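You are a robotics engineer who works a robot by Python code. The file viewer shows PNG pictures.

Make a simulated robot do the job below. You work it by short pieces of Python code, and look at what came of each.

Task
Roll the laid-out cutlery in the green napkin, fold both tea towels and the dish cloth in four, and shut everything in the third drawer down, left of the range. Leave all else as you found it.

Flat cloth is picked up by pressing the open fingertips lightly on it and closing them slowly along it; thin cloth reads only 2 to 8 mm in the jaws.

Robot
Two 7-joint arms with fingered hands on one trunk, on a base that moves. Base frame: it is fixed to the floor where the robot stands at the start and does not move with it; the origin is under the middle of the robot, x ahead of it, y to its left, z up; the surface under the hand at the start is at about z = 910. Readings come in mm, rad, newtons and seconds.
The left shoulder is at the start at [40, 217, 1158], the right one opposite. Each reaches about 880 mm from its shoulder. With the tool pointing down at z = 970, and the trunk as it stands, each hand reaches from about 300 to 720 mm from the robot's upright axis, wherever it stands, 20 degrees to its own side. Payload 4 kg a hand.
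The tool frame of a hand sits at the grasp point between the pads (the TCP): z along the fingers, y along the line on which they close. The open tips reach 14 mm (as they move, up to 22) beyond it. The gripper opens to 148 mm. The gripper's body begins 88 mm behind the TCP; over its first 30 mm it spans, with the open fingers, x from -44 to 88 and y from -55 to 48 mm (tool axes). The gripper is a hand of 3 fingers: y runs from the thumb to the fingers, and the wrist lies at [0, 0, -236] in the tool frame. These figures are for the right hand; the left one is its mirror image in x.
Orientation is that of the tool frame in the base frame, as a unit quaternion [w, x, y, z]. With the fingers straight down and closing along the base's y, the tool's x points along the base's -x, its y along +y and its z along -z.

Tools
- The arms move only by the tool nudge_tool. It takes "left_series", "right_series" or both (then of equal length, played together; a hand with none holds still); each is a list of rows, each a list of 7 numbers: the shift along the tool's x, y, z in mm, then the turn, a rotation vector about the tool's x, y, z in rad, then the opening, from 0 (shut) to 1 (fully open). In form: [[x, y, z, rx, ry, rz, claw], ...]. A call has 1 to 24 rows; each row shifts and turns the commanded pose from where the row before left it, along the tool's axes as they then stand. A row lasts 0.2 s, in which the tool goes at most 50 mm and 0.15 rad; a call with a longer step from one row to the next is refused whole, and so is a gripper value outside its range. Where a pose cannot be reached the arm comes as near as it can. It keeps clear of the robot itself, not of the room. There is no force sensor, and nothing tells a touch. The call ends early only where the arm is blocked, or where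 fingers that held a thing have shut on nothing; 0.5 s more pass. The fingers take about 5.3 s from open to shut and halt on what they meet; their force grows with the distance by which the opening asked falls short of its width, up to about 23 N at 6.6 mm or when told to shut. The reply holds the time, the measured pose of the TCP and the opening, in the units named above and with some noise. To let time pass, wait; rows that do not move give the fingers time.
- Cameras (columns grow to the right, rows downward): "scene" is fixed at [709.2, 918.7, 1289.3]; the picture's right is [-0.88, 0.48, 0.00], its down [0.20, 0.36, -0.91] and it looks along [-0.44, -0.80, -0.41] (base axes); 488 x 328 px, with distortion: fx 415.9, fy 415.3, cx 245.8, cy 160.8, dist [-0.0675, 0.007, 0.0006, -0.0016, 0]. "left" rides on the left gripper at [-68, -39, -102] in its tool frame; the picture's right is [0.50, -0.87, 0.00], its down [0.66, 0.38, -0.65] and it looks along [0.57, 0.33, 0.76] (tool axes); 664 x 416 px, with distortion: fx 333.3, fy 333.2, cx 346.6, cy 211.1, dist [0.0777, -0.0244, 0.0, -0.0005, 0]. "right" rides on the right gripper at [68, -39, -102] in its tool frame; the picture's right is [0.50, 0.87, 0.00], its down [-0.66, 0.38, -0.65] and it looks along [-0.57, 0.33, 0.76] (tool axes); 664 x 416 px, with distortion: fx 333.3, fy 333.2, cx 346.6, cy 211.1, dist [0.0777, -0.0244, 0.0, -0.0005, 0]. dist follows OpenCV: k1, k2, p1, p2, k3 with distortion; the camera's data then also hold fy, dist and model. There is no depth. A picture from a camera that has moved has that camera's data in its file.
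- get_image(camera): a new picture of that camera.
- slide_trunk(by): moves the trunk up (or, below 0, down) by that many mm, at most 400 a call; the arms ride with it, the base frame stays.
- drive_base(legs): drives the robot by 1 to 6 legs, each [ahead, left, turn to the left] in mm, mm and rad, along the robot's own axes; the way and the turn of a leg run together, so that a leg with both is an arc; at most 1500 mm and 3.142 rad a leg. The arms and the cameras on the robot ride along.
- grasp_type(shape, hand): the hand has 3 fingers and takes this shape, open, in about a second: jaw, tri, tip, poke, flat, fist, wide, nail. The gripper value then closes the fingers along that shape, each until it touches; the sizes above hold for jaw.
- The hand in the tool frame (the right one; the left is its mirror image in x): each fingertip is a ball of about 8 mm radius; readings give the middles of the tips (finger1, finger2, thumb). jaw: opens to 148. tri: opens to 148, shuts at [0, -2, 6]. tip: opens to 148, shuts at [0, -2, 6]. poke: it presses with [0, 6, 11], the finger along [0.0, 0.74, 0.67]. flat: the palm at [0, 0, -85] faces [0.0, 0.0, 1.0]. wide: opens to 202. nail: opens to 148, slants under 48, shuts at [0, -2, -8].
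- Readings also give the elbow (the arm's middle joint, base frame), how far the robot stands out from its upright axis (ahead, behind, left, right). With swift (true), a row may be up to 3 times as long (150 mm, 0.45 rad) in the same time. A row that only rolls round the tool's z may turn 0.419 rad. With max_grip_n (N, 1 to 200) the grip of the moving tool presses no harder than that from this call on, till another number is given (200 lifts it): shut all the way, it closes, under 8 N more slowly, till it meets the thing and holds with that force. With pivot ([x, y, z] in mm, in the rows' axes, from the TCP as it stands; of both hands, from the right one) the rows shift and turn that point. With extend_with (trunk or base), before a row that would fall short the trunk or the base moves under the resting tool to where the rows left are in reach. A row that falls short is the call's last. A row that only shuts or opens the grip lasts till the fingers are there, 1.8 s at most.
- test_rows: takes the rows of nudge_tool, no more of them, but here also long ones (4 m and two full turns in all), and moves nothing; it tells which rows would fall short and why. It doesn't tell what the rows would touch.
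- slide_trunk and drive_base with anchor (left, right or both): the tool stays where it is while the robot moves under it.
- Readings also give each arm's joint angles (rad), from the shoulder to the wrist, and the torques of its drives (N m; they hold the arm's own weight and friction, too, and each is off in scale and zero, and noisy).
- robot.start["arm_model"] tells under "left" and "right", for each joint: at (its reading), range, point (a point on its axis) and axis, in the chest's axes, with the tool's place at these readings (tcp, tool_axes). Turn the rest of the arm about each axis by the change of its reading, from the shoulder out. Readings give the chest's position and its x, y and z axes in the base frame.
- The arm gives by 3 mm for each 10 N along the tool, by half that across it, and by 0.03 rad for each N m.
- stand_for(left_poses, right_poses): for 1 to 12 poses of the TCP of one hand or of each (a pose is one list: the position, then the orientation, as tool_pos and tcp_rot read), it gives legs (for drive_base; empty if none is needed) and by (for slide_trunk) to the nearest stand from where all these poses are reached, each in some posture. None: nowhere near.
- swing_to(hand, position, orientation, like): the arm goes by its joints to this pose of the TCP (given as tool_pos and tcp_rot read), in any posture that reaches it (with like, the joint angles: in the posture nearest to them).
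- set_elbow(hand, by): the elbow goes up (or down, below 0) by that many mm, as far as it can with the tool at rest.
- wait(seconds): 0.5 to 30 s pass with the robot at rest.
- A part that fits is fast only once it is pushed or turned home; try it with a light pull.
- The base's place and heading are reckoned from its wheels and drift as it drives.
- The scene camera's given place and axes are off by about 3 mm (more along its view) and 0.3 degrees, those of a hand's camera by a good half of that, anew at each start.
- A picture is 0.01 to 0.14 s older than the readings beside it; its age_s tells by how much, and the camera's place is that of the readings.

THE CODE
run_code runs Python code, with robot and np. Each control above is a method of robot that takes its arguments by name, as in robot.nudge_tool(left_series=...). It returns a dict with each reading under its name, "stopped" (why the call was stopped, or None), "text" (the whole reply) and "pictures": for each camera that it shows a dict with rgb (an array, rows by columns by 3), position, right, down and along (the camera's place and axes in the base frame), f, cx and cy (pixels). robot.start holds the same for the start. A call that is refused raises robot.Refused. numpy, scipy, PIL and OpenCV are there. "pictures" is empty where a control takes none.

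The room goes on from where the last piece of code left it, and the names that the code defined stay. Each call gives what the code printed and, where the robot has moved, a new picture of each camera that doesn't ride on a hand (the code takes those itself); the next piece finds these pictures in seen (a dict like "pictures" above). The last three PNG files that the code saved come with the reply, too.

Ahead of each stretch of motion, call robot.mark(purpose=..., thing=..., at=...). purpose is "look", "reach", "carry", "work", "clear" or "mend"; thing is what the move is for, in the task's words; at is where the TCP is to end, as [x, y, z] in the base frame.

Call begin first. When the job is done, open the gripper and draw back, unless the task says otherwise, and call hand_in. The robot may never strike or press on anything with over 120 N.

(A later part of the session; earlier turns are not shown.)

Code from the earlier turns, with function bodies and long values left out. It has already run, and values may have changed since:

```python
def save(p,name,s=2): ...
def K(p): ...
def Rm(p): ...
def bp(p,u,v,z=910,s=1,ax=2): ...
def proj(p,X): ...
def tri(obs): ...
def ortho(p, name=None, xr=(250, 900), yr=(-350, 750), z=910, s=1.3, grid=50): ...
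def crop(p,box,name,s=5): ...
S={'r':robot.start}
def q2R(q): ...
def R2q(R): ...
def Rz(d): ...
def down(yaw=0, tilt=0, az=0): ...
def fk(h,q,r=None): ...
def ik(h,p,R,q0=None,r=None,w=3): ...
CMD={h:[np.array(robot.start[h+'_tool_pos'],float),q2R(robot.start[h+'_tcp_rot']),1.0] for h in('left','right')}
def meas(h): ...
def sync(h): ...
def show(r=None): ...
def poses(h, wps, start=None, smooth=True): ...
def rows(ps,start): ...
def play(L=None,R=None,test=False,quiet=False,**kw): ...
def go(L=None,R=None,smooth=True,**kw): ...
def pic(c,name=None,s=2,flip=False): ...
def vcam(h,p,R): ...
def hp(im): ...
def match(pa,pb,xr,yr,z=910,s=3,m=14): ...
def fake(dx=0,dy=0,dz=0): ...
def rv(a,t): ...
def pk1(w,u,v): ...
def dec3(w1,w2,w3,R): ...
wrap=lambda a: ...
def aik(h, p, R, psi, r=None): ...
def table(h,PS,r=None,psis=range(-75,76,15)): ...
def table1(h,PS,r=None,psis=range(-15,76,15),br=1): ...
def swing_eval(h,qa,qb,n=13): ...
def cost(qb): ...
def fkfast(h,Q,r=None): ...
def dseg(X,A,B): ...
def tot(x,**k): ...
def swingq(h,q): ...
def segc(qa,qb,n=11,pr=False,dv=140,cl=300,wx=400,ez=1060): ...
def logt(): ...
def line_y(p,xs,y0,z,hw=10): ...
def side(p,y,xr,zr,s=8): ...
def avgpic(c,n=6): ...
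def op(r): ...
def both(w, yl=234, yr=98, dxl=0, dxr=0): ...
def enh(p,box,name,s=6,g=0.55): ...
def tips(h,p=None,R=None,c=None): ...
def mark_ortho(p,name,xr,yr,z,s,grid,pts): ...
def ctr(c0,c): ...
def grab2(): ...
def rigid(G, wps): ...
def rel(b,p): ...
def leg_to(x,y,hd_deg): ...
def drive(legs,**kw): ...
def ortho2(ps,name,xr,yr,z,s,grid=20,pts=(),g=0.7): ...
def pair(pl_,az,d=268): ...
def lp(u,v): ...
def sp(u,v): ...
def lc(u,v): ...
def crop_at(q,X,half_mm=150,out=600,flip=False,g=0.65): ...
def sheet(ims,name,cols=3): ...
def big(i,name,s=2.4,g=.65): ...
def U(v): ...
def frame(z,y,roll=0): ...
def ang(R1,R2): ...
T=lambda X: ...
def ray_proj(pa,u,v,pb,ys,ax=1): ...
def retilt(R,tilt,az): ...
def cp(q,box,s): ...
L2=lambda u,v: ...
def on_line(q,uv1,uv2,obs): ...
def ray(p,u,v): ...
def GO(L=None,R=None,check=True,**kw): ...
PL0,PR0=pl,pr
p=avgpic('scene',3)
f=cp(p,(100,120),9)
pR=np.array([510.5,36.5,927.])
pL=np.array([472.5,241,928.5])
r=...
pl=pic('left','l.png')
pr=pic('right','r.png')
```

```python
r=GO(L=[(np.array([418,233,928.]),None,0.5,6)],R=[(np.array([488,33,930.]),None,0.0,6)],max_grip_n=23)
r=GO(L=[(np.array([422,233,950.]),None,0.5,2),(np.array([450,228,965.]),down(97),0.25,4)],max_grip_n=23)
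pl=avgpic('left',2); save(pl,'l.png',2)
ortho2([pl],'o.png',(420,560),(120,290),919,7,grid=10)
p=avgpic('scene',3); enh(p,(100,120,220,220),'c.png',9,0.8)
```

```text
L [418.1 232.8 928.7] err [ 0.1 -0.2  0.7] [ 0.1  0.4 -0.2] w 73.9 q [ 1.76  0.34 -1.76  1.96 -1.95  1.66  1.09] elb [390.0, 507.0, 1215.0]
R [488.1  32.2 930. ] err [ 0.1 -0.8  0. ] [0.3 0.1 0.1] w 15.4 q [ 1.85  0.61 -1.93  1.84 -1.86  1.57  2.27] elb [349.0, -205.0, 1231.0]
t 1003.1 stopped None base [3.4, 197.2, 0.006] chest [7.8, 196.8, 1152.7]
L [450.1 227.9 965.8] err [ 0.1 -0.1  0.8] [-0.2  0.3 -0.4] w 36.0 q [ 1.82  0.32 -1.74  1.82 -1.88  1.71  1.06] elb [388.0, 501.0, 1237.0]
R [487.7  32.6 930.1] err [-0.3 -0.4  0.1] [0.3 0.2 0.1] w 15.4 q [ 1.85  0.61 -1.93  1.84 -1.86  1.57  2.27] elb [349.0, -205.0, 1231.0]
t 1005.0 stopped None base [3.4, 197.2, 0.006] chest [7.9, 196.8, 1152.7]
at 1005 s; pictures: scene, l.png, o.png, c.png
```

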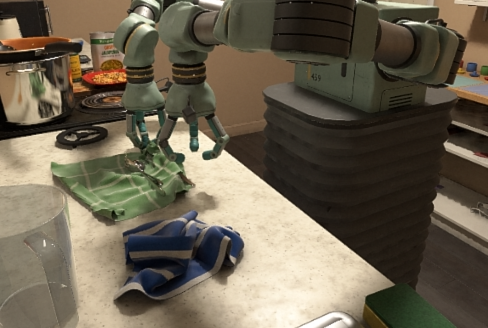

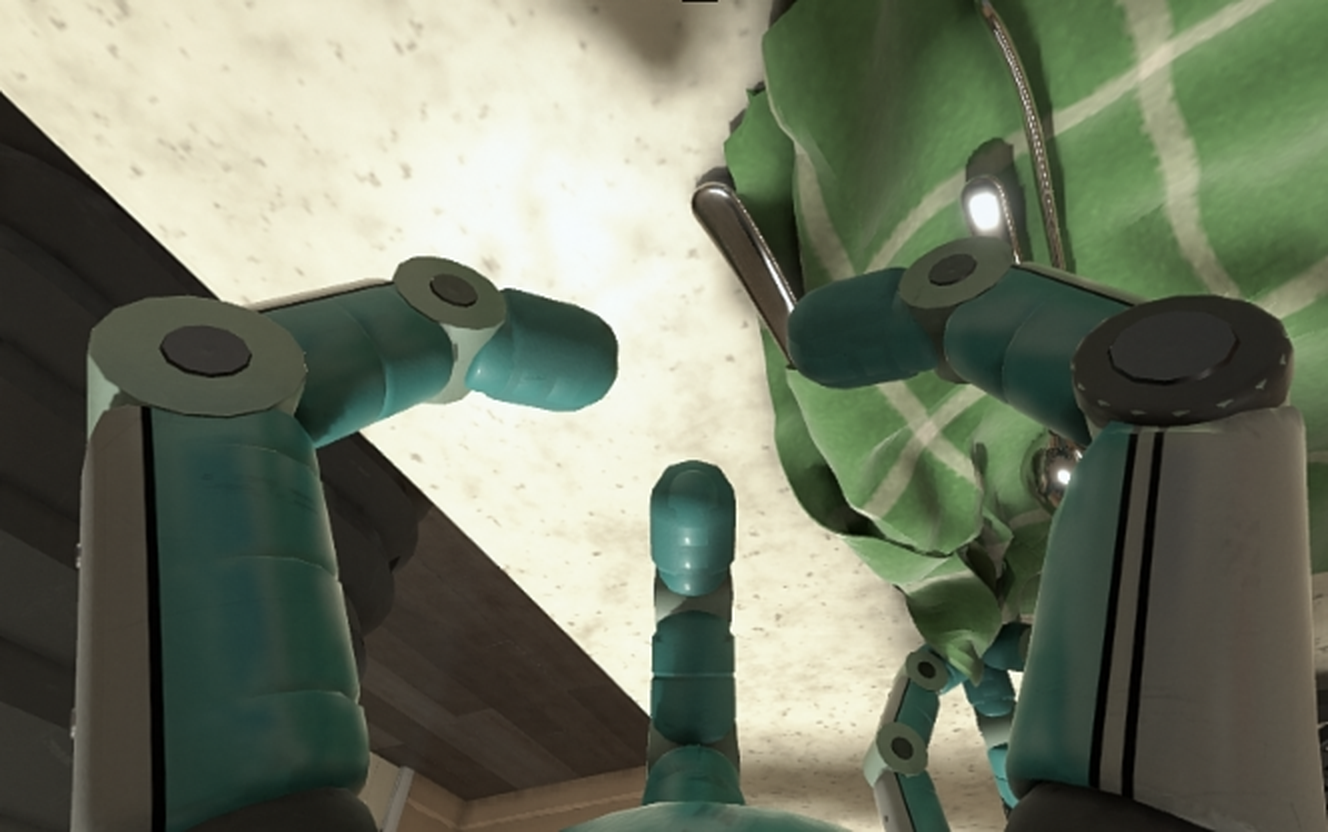

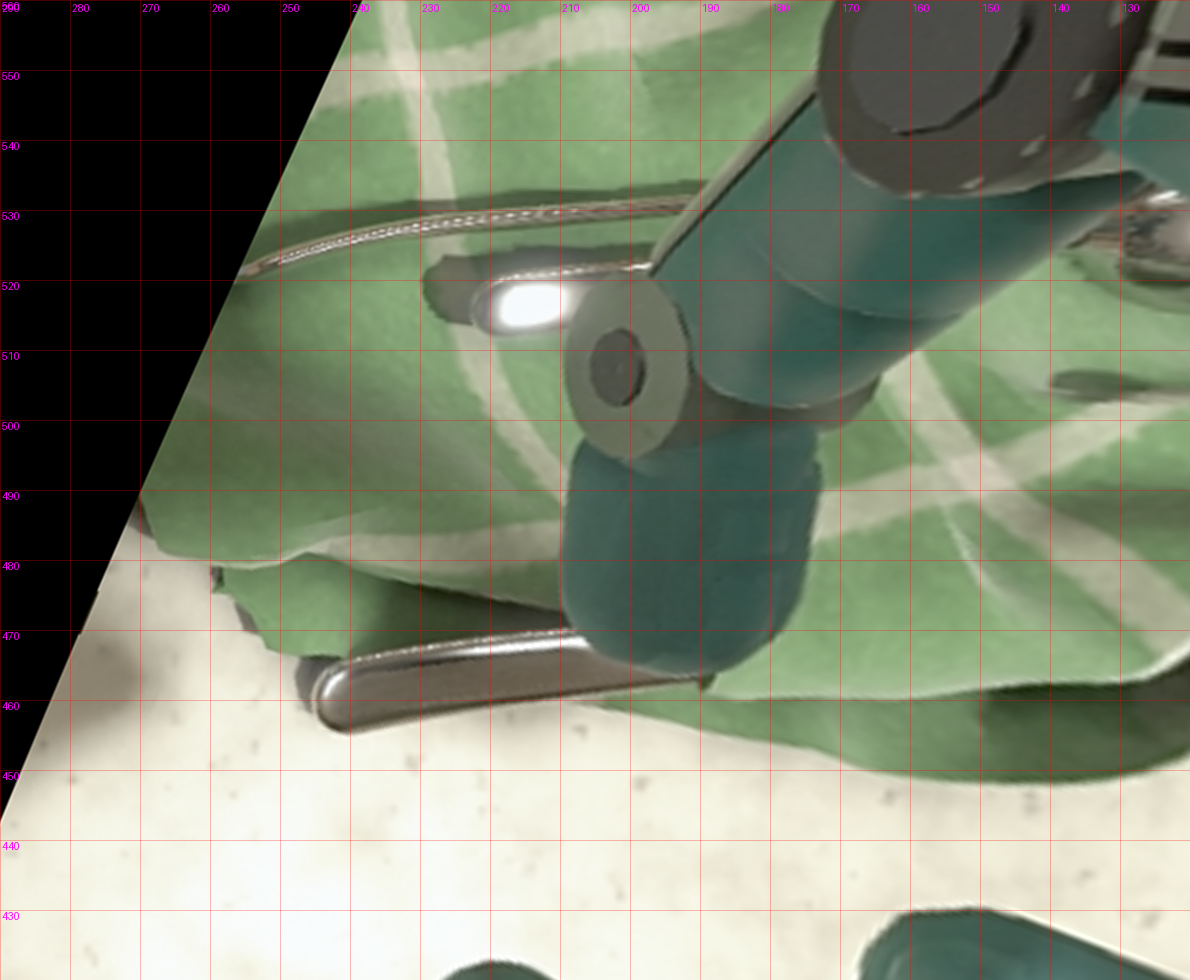

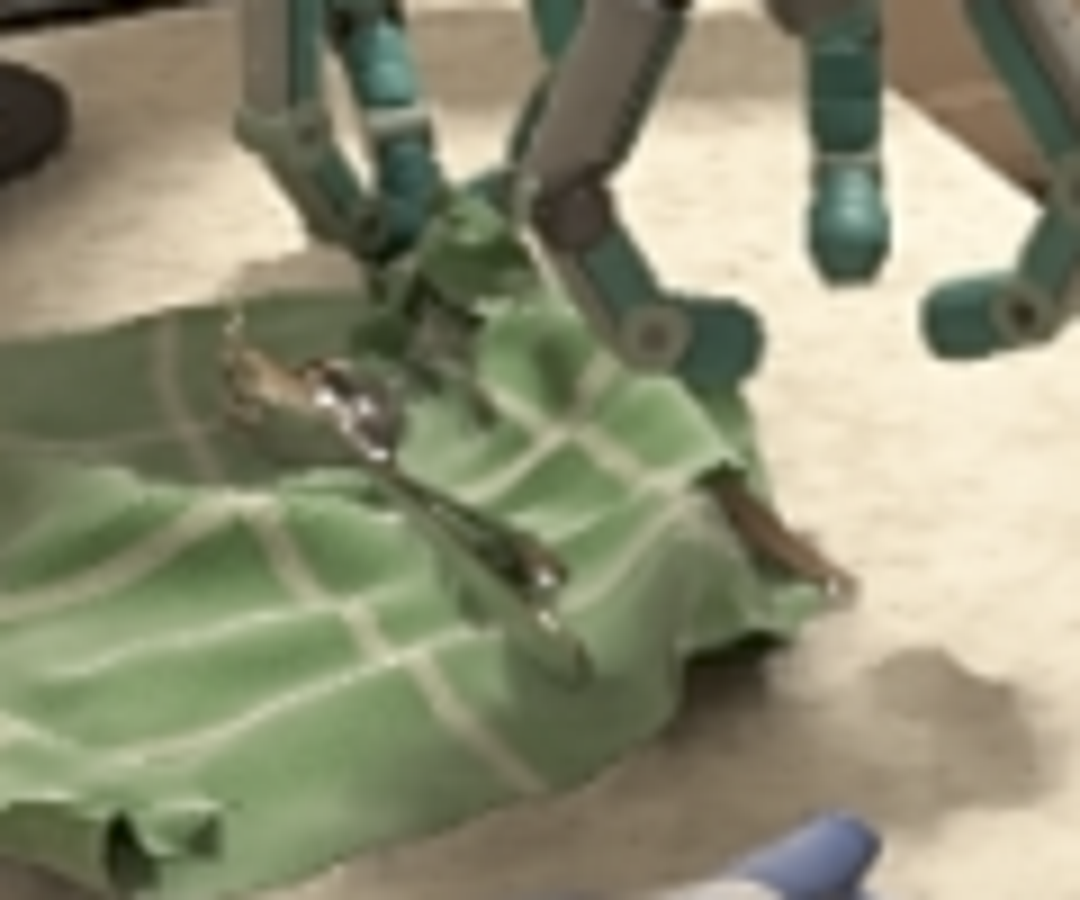

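```python
r=GO(L=[(np.array([451,222.5,940.]),None,0.17,3),(np.array([451,222.5,927.]),None,0.17,2),(np.array([460.5,223.6,925.]),None,0.17,2),(np.array([460,223.6,913.6]),None,0.17,2)],smooth=False)
pl=pic('left','l0.png')
r=GO(L=[(None,None,0.0,1),(None,None,0.0,3)],max_grip_n=8)
r=GO(L=[(np.array([458,226,921.]),None,0.0,2),(None,None,0.0,2)],max_grip_n=23)
pl=pic('left','l.png')
```

```text
L [459.8 222.5 914.3] err [-0.2 -1.1  0.7] [-0.1  0.4 -0.4] w 24.0 q [ 1.73  0.29 -1.78  1.78 -1.95  1.65  1.08] elb [396.0, 492.0, 1203.0]
R [487.7  32.5 930.1] err [-0.3 -0.5  0.1] [0.3 0.2 0.1] w 15.4 q [ 1.85  0.61 -1.93  1.84 -1.86  1.57  2.27] elb [349.0, -205.0, 1231.0]
t 1007.4 stopped None base [3.4, 197.2, 0.006] chest [8.0, 196.7, 1152.7]
L [459.8 222.9 914.4] err [-0.2 -0.7  0.8] [-0.1  0.4 -0.4] w 0.0 q [ 1.73  0.29 -1.78  1.78 -1.95  1.65  1.08] elb [396.0, 493.0, 1203.0]
R [487.9  32.4 930. ] err [-0.1 -0.6  0. ] [0.3 0.2 0.1] w 15.4 q [ 1.85  0.61 -1.93  1.84 -1.86  1.57  2.27] elb [349.0, -205.0, 1231.0]
t 1009.1 stopped None base [3.4, 197.2, 0.006] chest [7.9, 196.7, 1152.7]
L [457.7 225.5 921.4] err [-0.3 -0.5  0.4] [-0.1  0.4 -0.4] w 1.4 q [ 1.74  0.3  -1.78  1.8  -1.94  1.66  1.08] elb [395.0, 496.0, 1208.0]
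R [487.7  32.4 930.1] err [-0.3 -0.6  0.1] [0.3 0.2 0.1] w 15.4 q [ 1.85  0.61 -1.93  1.84 -1.86  1.57  2.27] elb [349.0, -205.0, 1231.0]
t 1010.6 stopped None base [3.4, 197.2, 0.006] chest [7.9, 196.7, 1152.7]
at 1011 s; pictures: scene, l0.png, l.png
```

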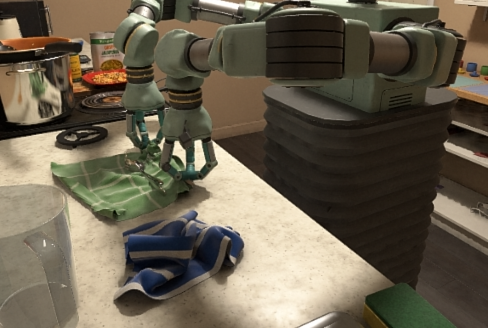

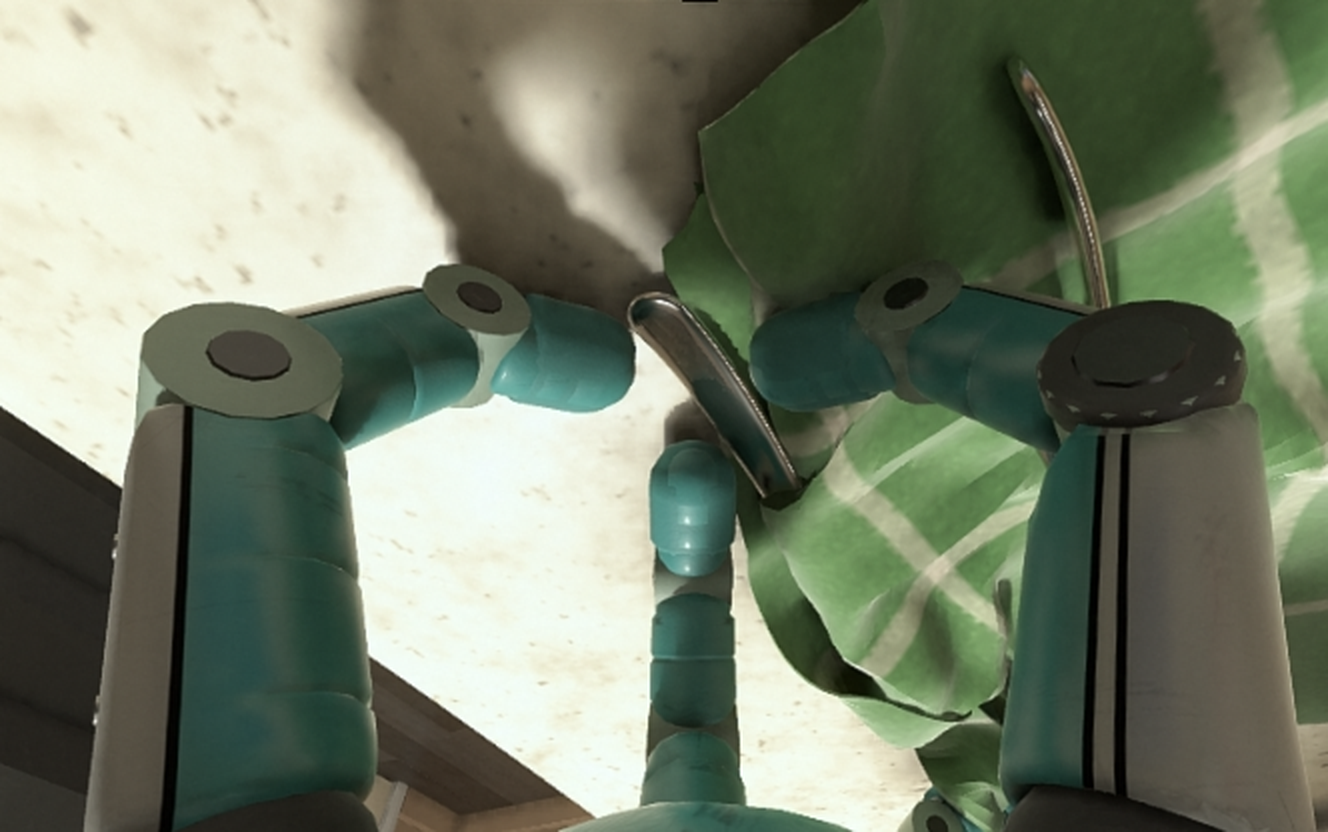

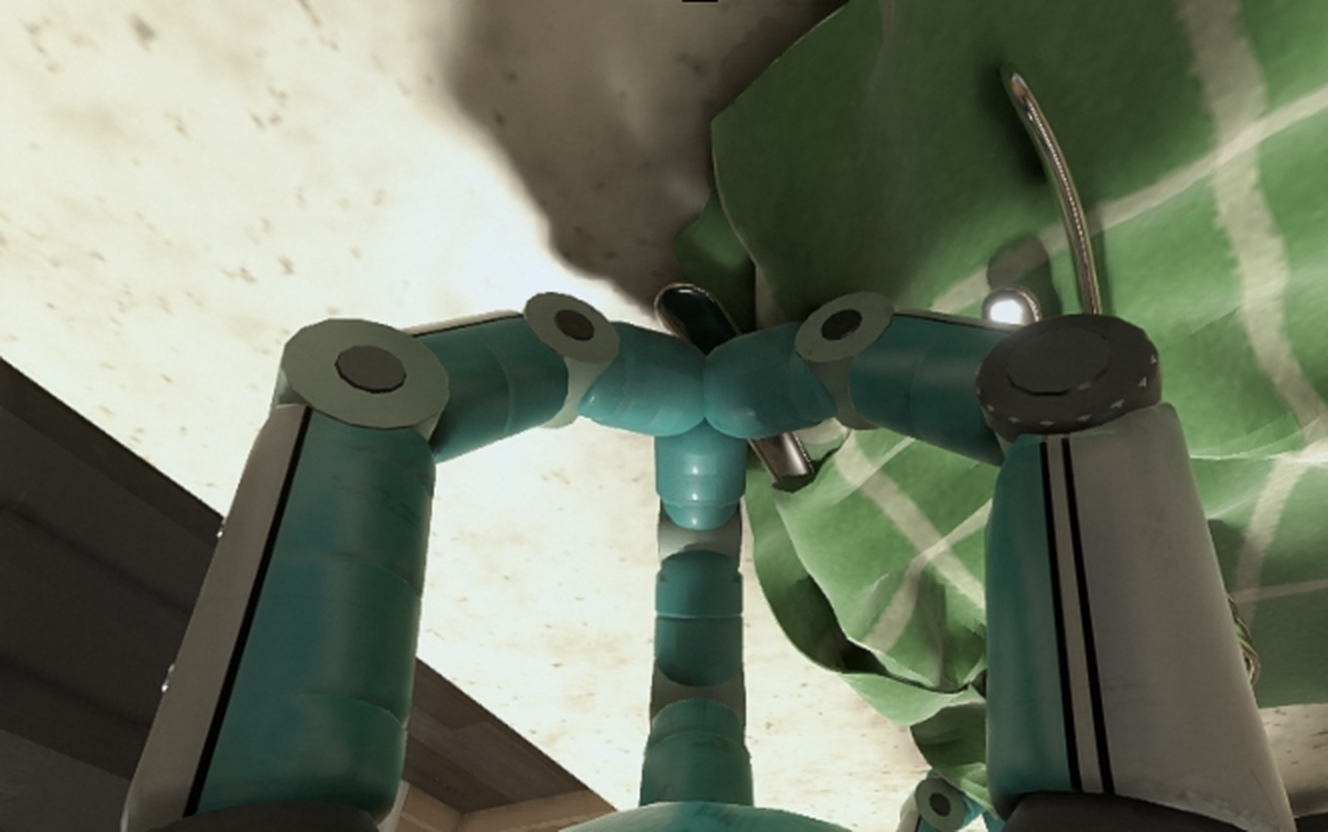

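```python
r=GO(L=[(np.array([458,221,924.]),None,0.17,1),(None,None,0.17,1)],max_grip_n=23)
pl=pic('left','l1.png'); ortho2([pl],'o.png',(430,500),(170,270),917,10,grid=10,pts=tips('left',np.array([462,217,912.]),down(97),0.17))
print(S['r']['left_fingertips'])
```

```text
L [457.5 220.3 924.8] err [-0.5 -0.7  0.8] [-0.1  0.4 -0.4] w 26.9 q [ 1.75  0.29 -1.77  1.79 -1.94  1.66  1.08] elb [395.0, 491.0, 1210.0]
R [487.7  32.5 930.1] err [-0.3 -0.5  0.1] [0.3 0.2 0.1] w 15.4 q [ 1.85  0.61 -1.93  1.84 -1.86  1.57  2.27] elb [349.0, -205.0, 1231.0]
t 1011.6 stopped None base [3.4, 197.2, 0.006] chest [7.9, 196.8, 1152.7]
[[-19.1, 11.2, -9.6], [18.7, 10.0, -7.7], [-0.2, -21.6, -8.0]]
at 1012 s; pictures: scene, l1.png, o.png
```

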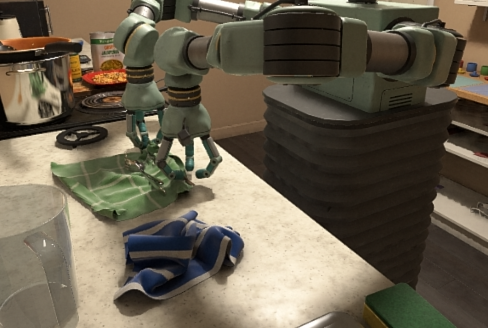

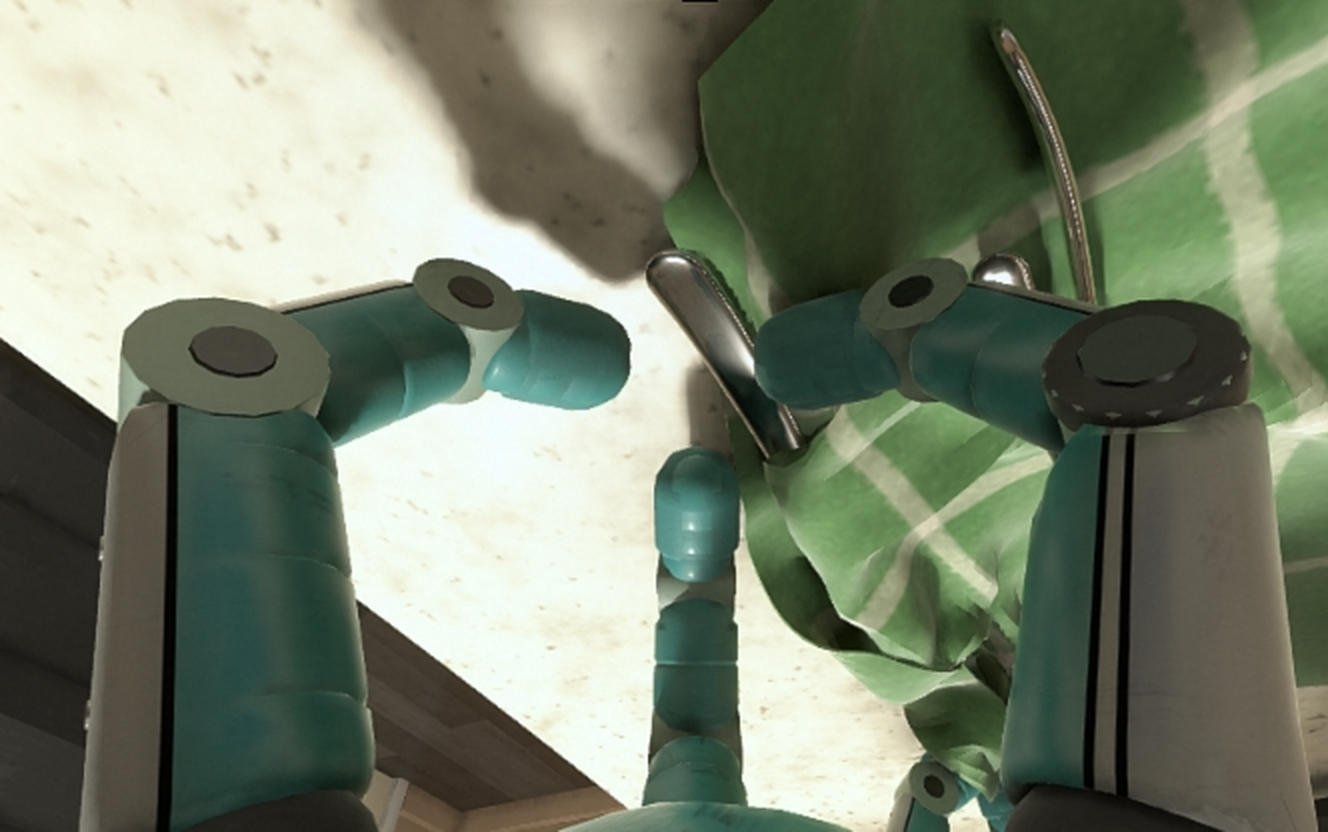

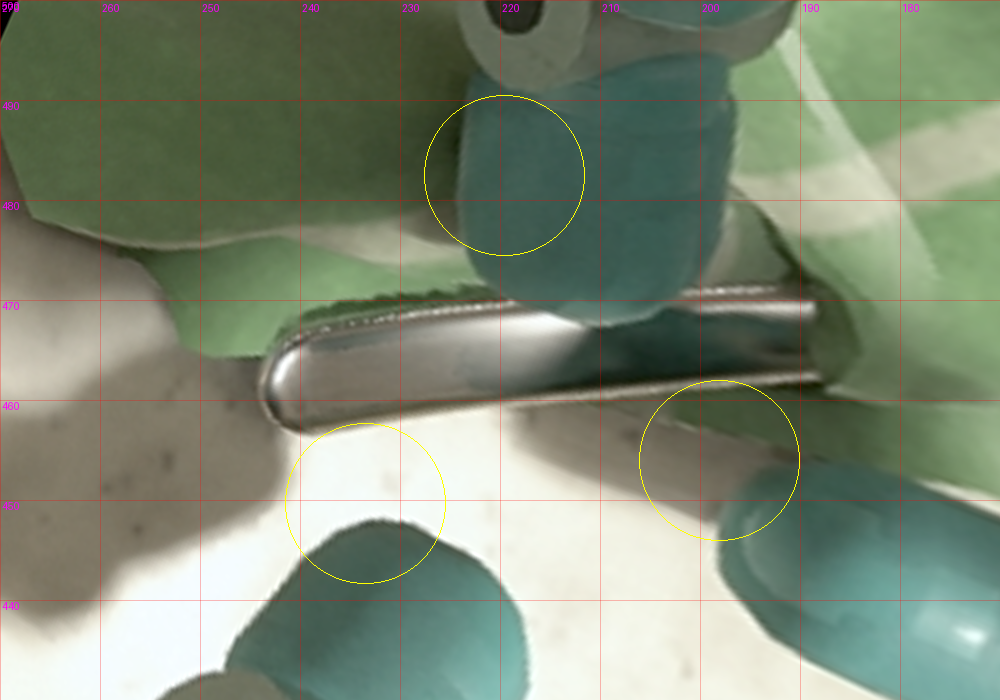

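```python
r=GO(L=[(np.array([461.3,218,921.]),None,0.17,1),(np.array([461.3,218,910.8]),None,0.17,2)],smooth=False,max_grip_n=23)
r=GO(L=[(None,None,0.0,1),(None,None,0.0,3)],max_grip_n=10)
pl=pic('left','l0.png')
r=GO(L=[(np.array([460,219,920.]),None,0.0,2),(None,None,0.0,2)],max_grip_n=23)
pl=pic('left','l.png')
```

```text
L [461.1 217.1 911.9] err [-0.2 -0.9  1.1] [-0.1  0.4 -0.4] w 26.4 q [ 1.72  0.28 -1.78  1.77 -1.95  1.64  1.08] elb [398.0, 487.0, 1201.0]
R [487.7  32.5 930.1] err [-0.3 -0.5  0.1] [0.3 0.2 0.1] w 15.4 q [ 1.85  0.61 -1.93  1.84 -1.86  1.57  2.27] elb [349.0, -205.0, 1231.0]
t 1012.6 stopped None base [3.4, 197.2, 0.006] chest [7.9, 196.7, 1152.7]
L [461.  217.  912.9] err [-0.3 -1.   2.1] [-0.3  0.2 -0.4] w 3.1 q [ 1.72  0.28 -1.78  1.77 -1.95  1.64  1.08] elb [397.0, 487.0, 1201.0]
R [487.6  32.5 930.1] err [-0.4 -0.5  0.1] [0.3 0.2 0.1] w 15.4 q [ 1.85  0.61 -1.93  1.84 -1.86  1.57  2.27] elb [349.0, -205.0, 1231.0]
t 1014.9 stopped None base [3.4, 197.2, 0.006] chest [7.5, 196.7, 1152.7]
L [459.8 217.8 920.7] err [-0.2 -1.2  0.7] [-0.1  0.4 -0.4] w 2.6 q [ 1.74  0.28 -1.77  1.77 -1.94  1.66  1.08] elb [396.0, 488.0, 1207.0]
R [487.7  32.4 930.2] err [-0.3 -0.6  0.2] [0.3 0.2 0.1] w 15.4 q [ 1.85  0.61 -1.93  1.84 -1.86  1.57  2.27] elb [349.0, -205.0, 1231.0]
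t 1015.8 stopped None base [3.4, 197.2, 0.006] chest [7.9, 196.7, 1152.7]
at 1016 s; pictures: scene, l0.png, l.png
```

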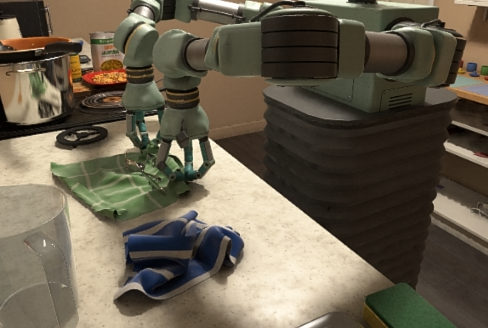

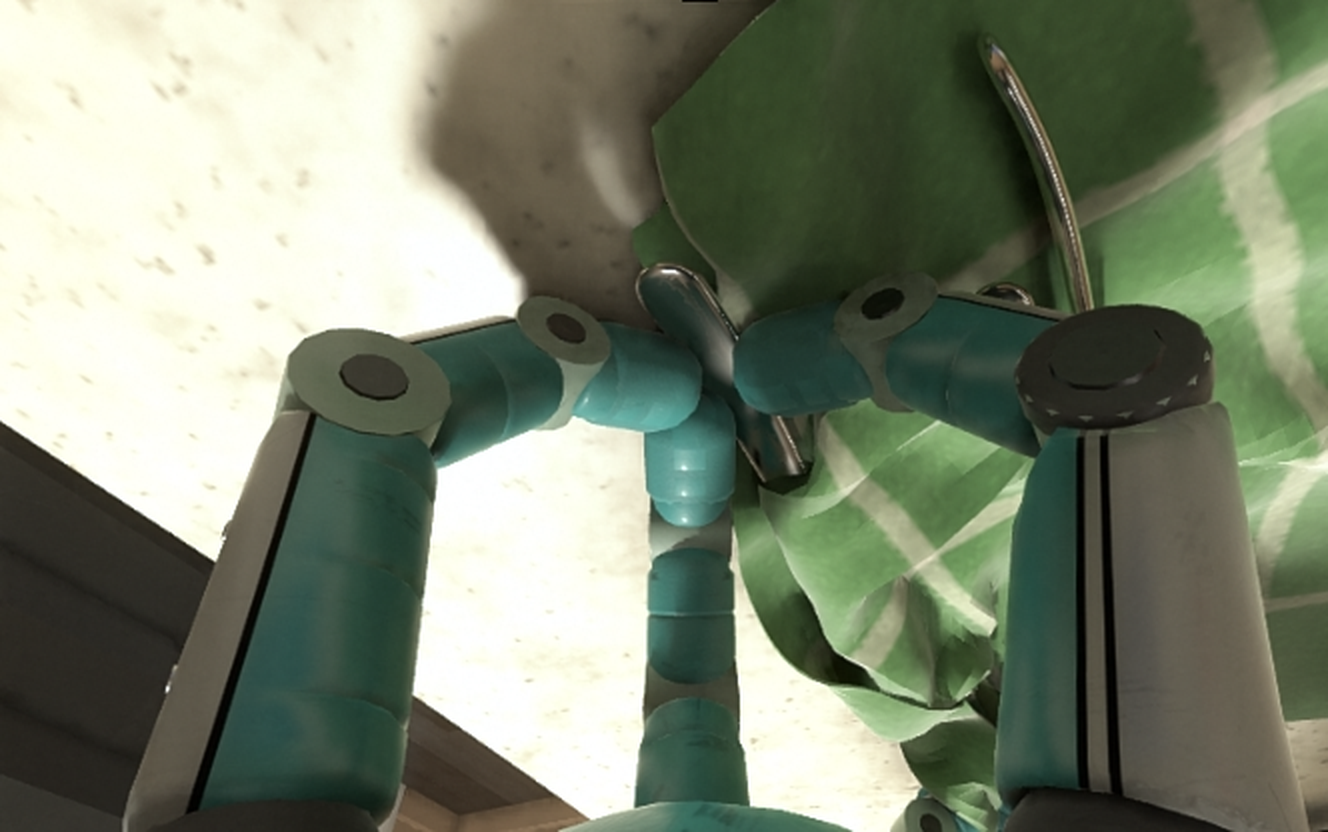

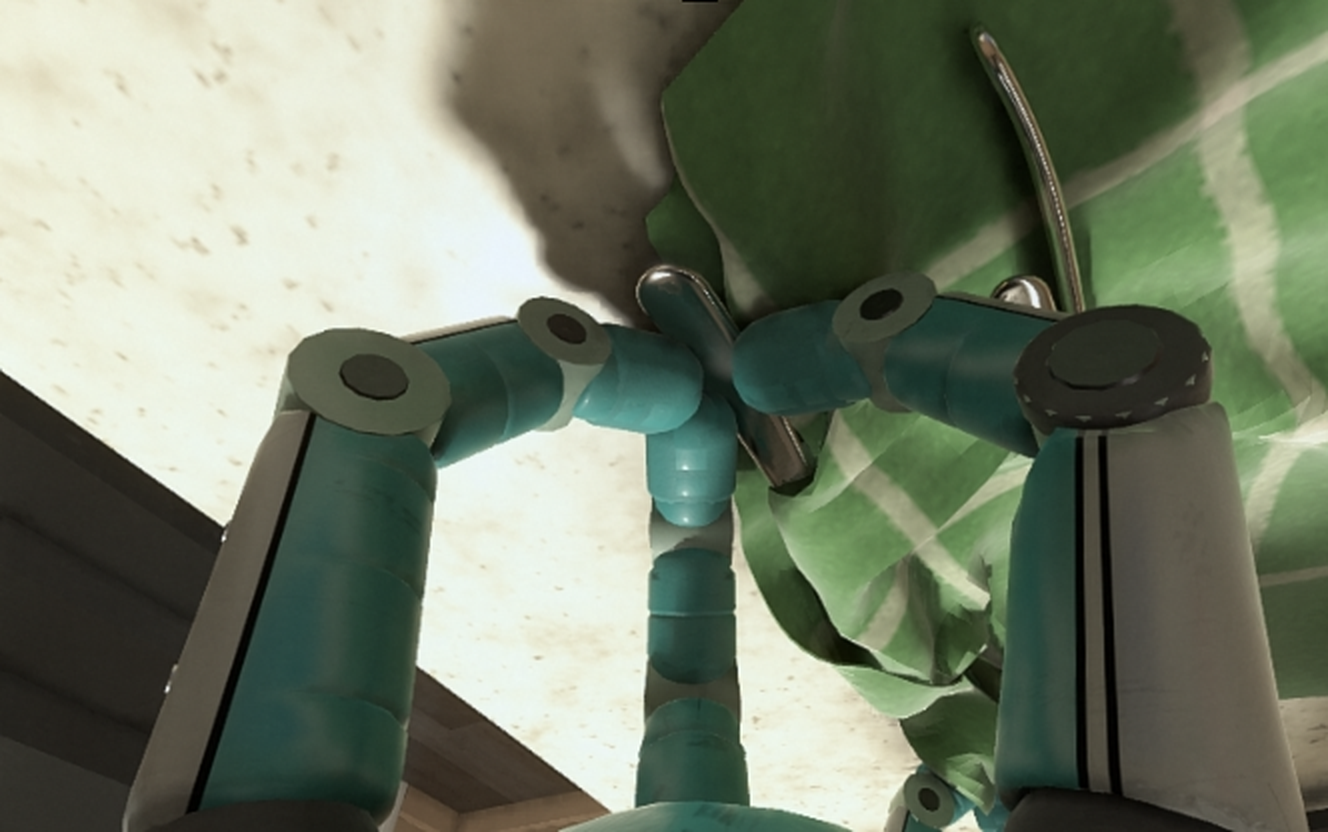

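```python
robot.mark(purpose='mend',thing='spoon',at=[425,420,922])
r=GO(L=[(np.array([453.5,269,921.]),None,0.0,7)],max_grip_n=23)
pl=pic('left','l.png'); pr=pic('right','r.png')
p=avgpic('scene',3); enh(p,(100,120,240,220),'c.png',9,0.8)
```

```text
L [453.1 266.6 921.1] err [-0.4 -2.4  0.1] [-0.3  0.4 -0.5] w 2.6 q [ 1.75  0.41 -1.79  1.88 -1.95  1.65  1.05] elb [383.0, 535.0, 1209.0]
R [487.6  33.8 930.1] err [-0.4  0.8  0.1] [0.3 0.2 0.1] w 13.0 q [ 1.85  0.61 -1.93  1.84 -1.86  1.57  2.27] elb [349.0, -205.0, 1231.0]
t 1018.0 stopped None base [3.4, 197.2, 0.006] chest [7.9, 196.9, 1152.7]
at 1021 s; pictures: scene, l.png, r.png, c.png
```

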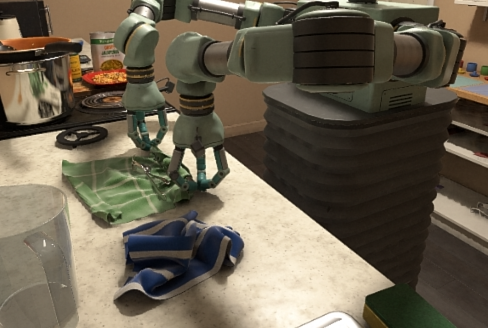

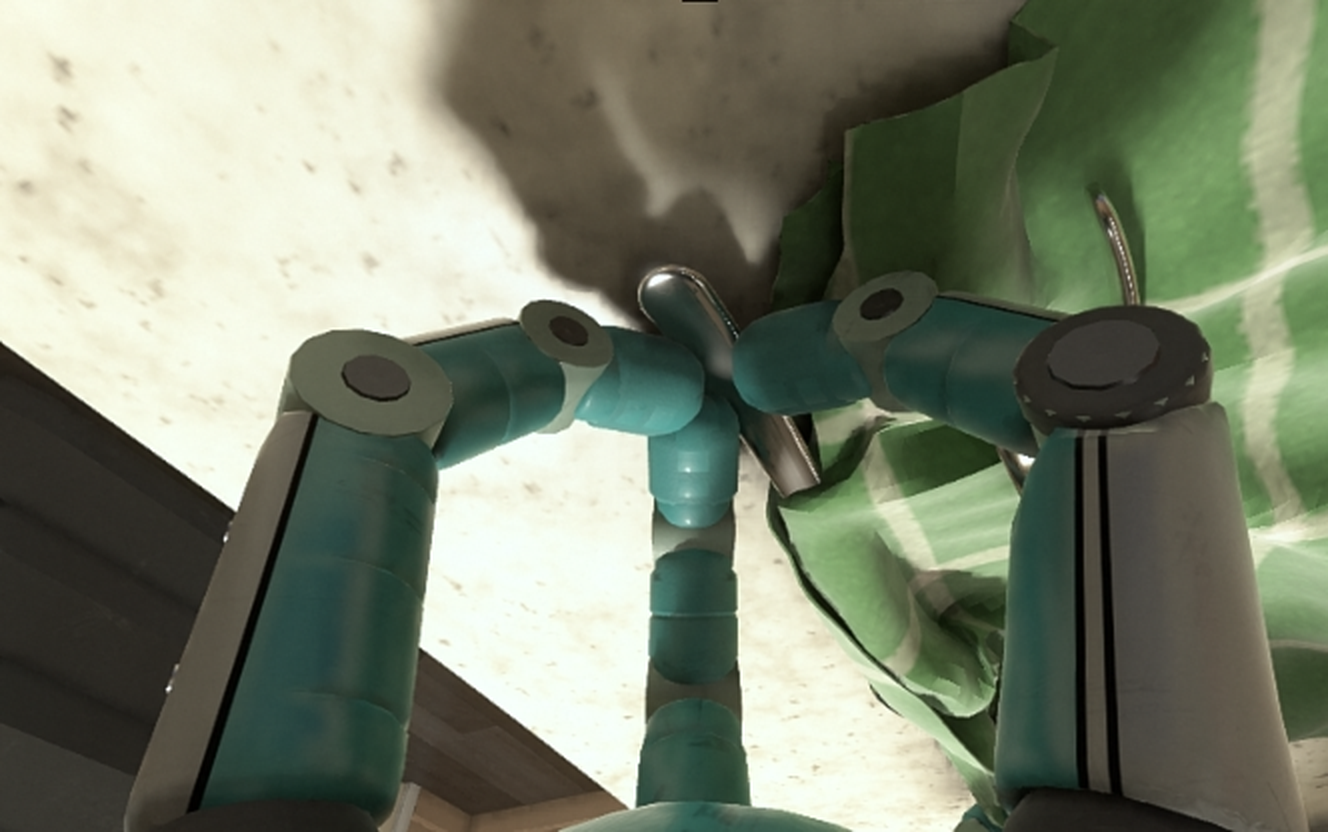

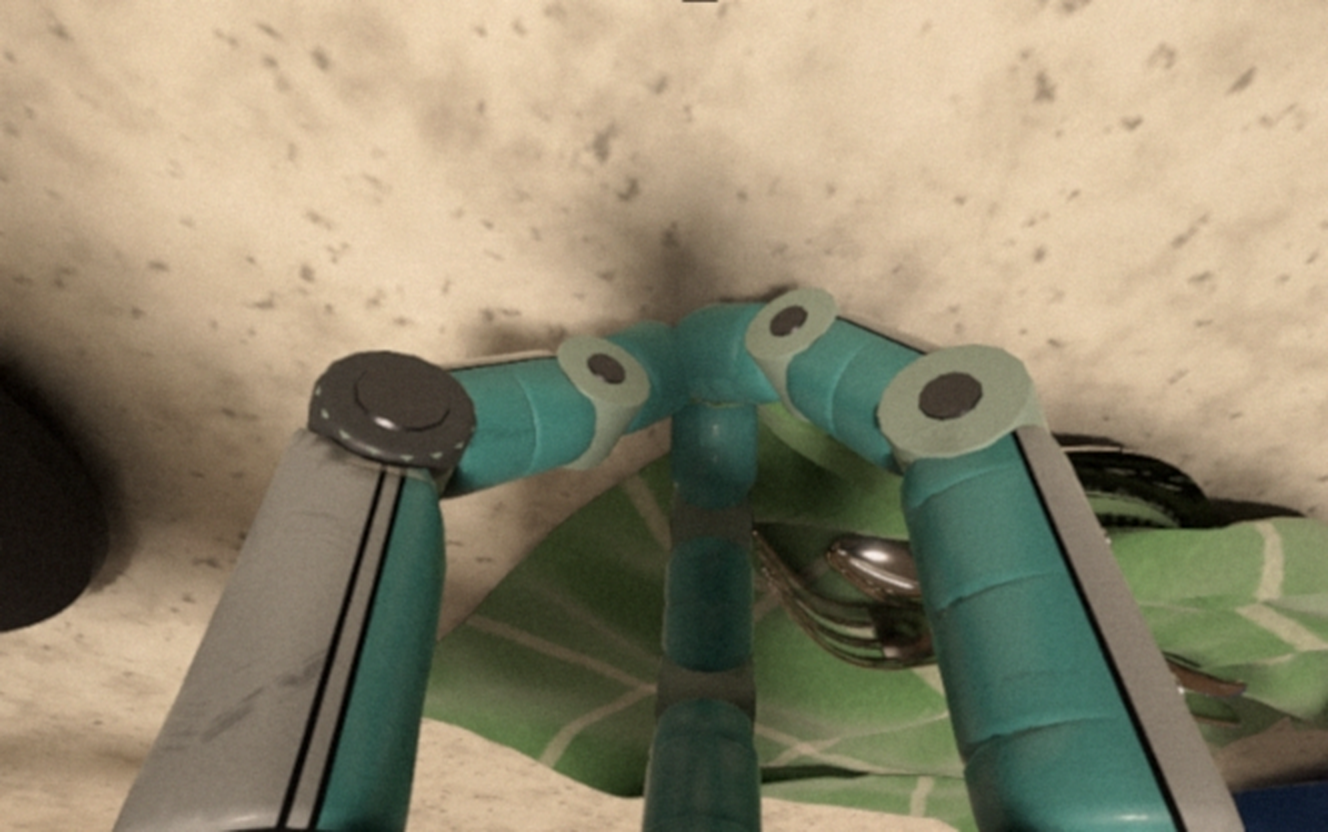

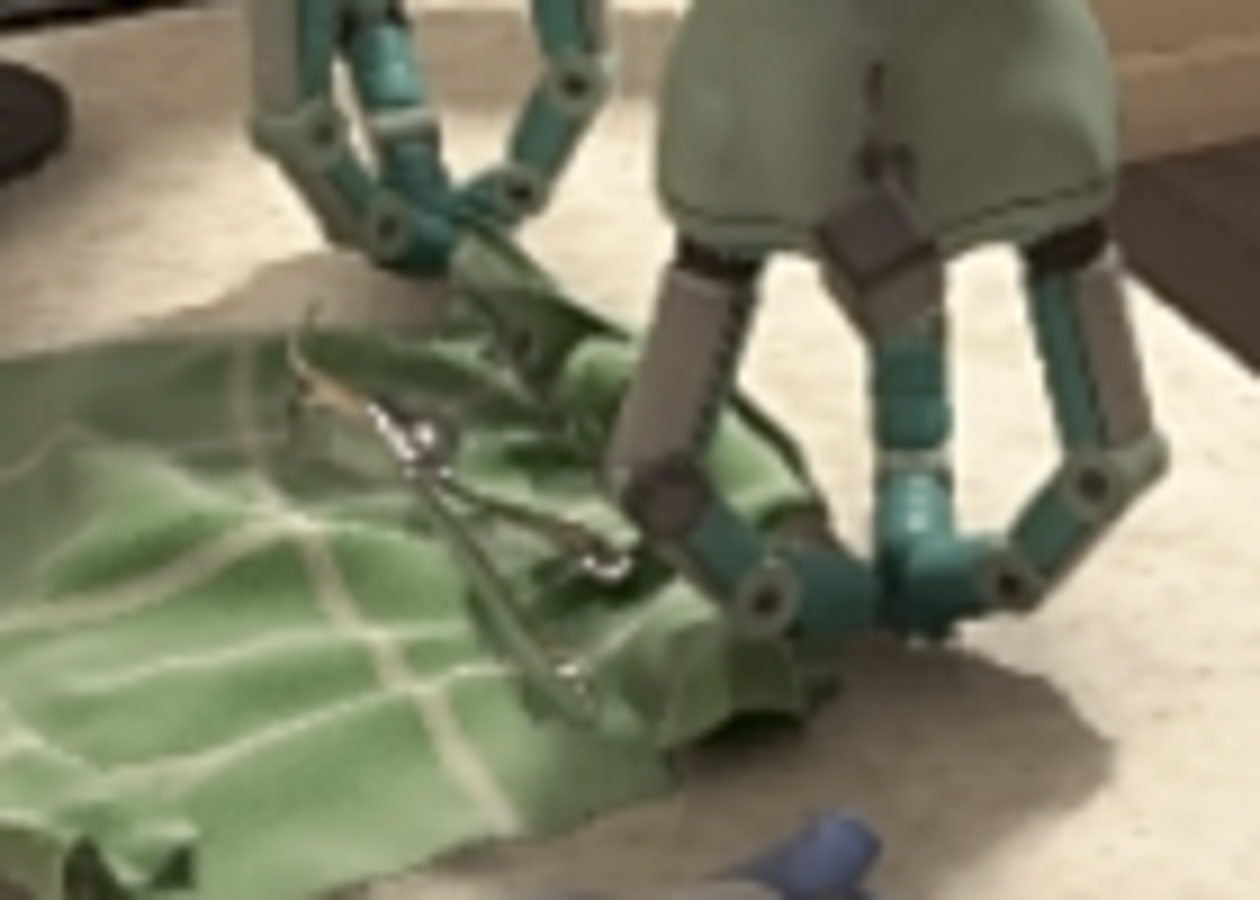

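```python
r=GO(L=[(np.array([450,294,921.]),None,0.0,6)],R=[(np.array([491,8,930.]),None,0.0,6)],max_grip_n=23)
pl=pic('left','l.png'); pr=pic('right','r.png')
p=avgpic('scene',2); enh(p,(90,115,240,220),'c.png',9,0.8)
```

```text
L [449.8 290.5 921.9] err [-0.2 -3.5  0.9] [-0.3  0.3 -0.7] w 2.9 q [ 1.76  0.48 -1.8   1.93 -1.96  1.64  1.03] elb [374.0, 558.0, 1210.0]
R [490.2  10.8 930.1] err [-0.8  2.8  0.1] [0.5 0.2 0.2] w 11.5 q [ 1.86  0.67 -1.94  1.84 -1.86  1.57  2.21] elb [339.0, -221.0, 1230.0]
t 1026.6 stopped None base [3.4, 197.2, 0.006] chest [7.8, 197.0, 1152.7]
at 1027 s; pictures: scene, l.png, r.png, c.png
```

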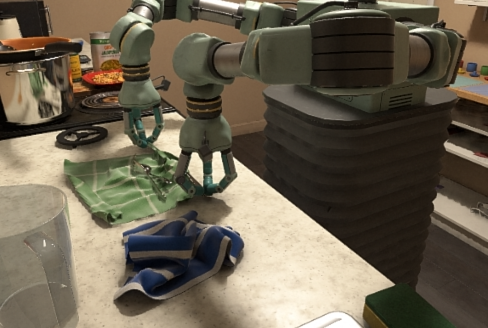

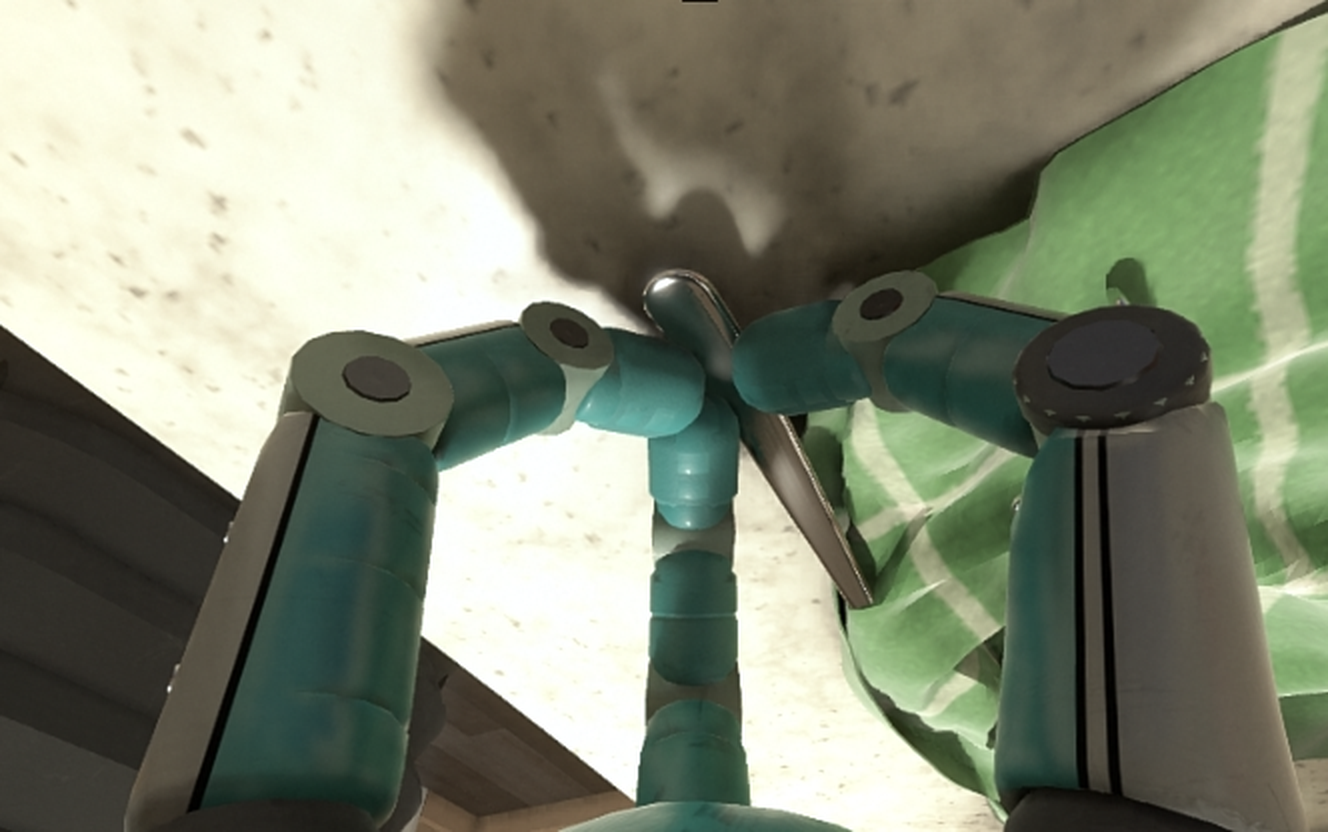

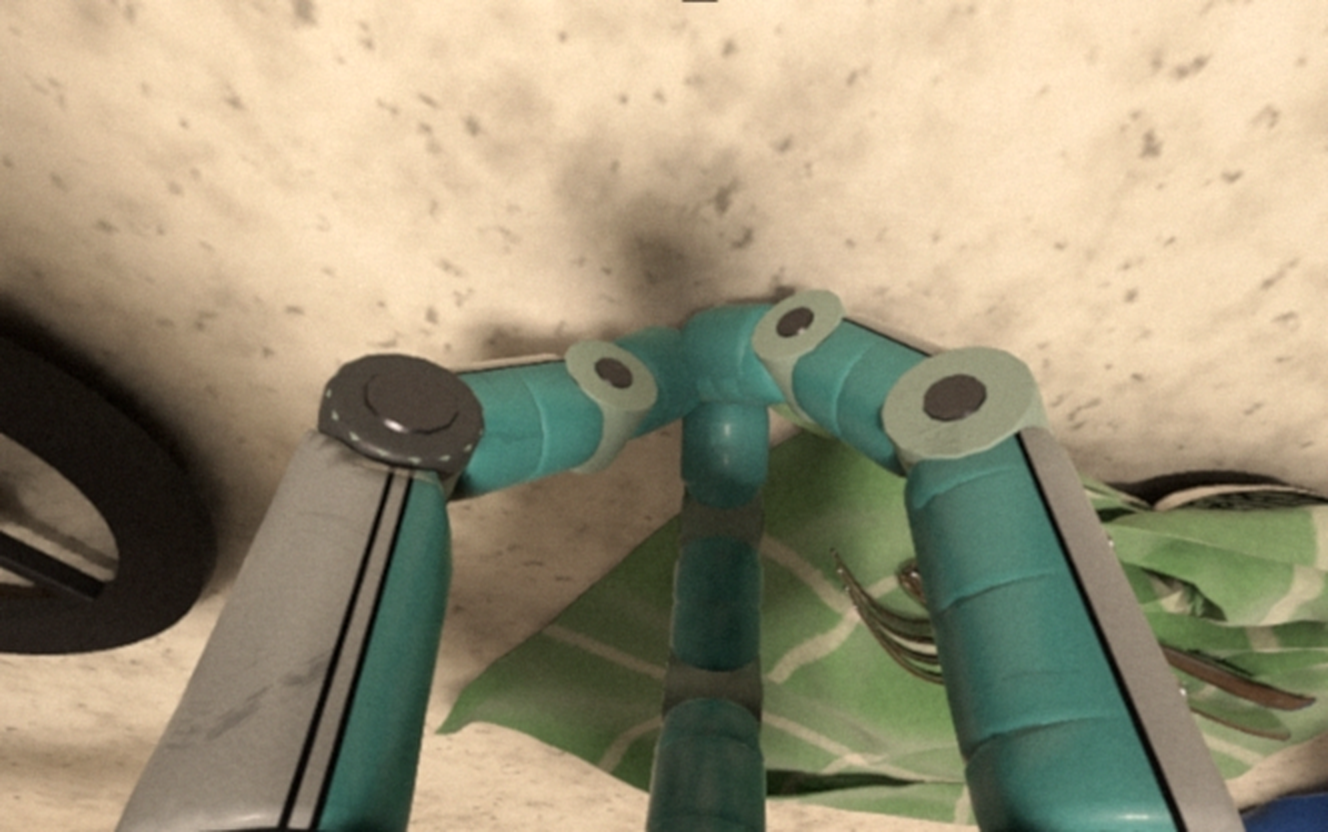

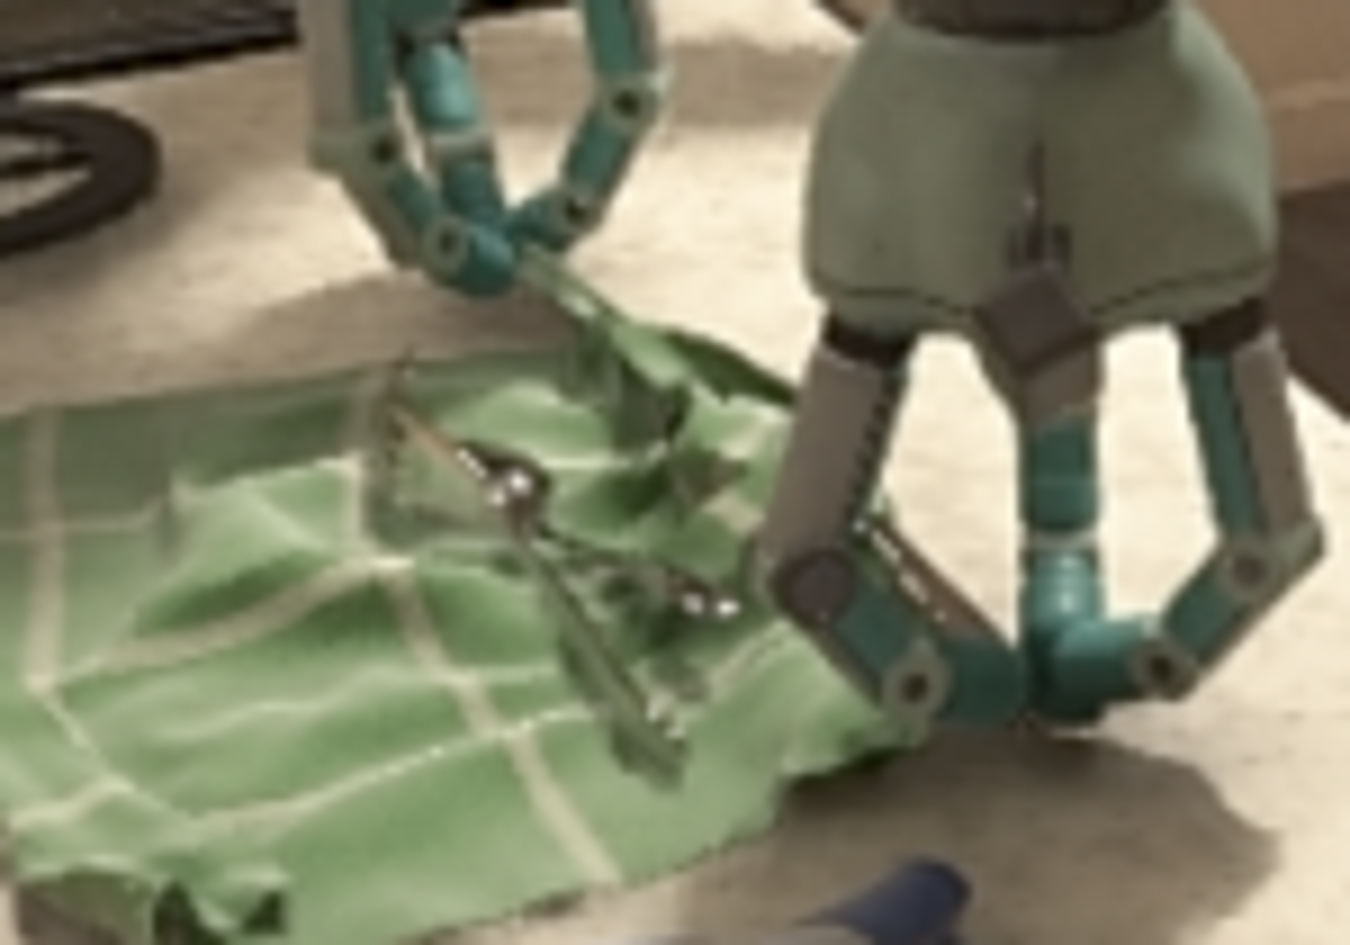

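```python
r=GO(L=[(np.array([445,322,921.]),None,0.0,7)],R=[(np.array([493,-9,930.]),None,0.0,7)],max_grip_n=23)
pl=pic('left','l.png'); pr=pic('right','r.png')
p=avgpic('scene',2); enh(p,(90,115,240,220),'c.png',9,0.8)
```

```text
L [444.4 321.7 921. ] err [-0.6 -0.3  0. ] [-0.1  0.4 -0.4] w 2.9 q [ 1.77  0.56 -1.82  1.98 -1.96  1.64  1.  ] elb [361.0, 585.0, 1210.0]
R [492.6  -8.8 929.8] err [-0.4  0.2 -0.2] [0.3 0.2 0.1] w 11.3 q [ 1.87  0.7  -1.96  1.83 -1.86  1.58  2.17] elb [331.0, -233.0, 1230.0]
t 1028.9 stopped None base [3.4, 197.2, 0.006] chest [7.7, 197.2, 1152.7]
at 1031 s; pictures: scene, l.png, r.png, c.png
```

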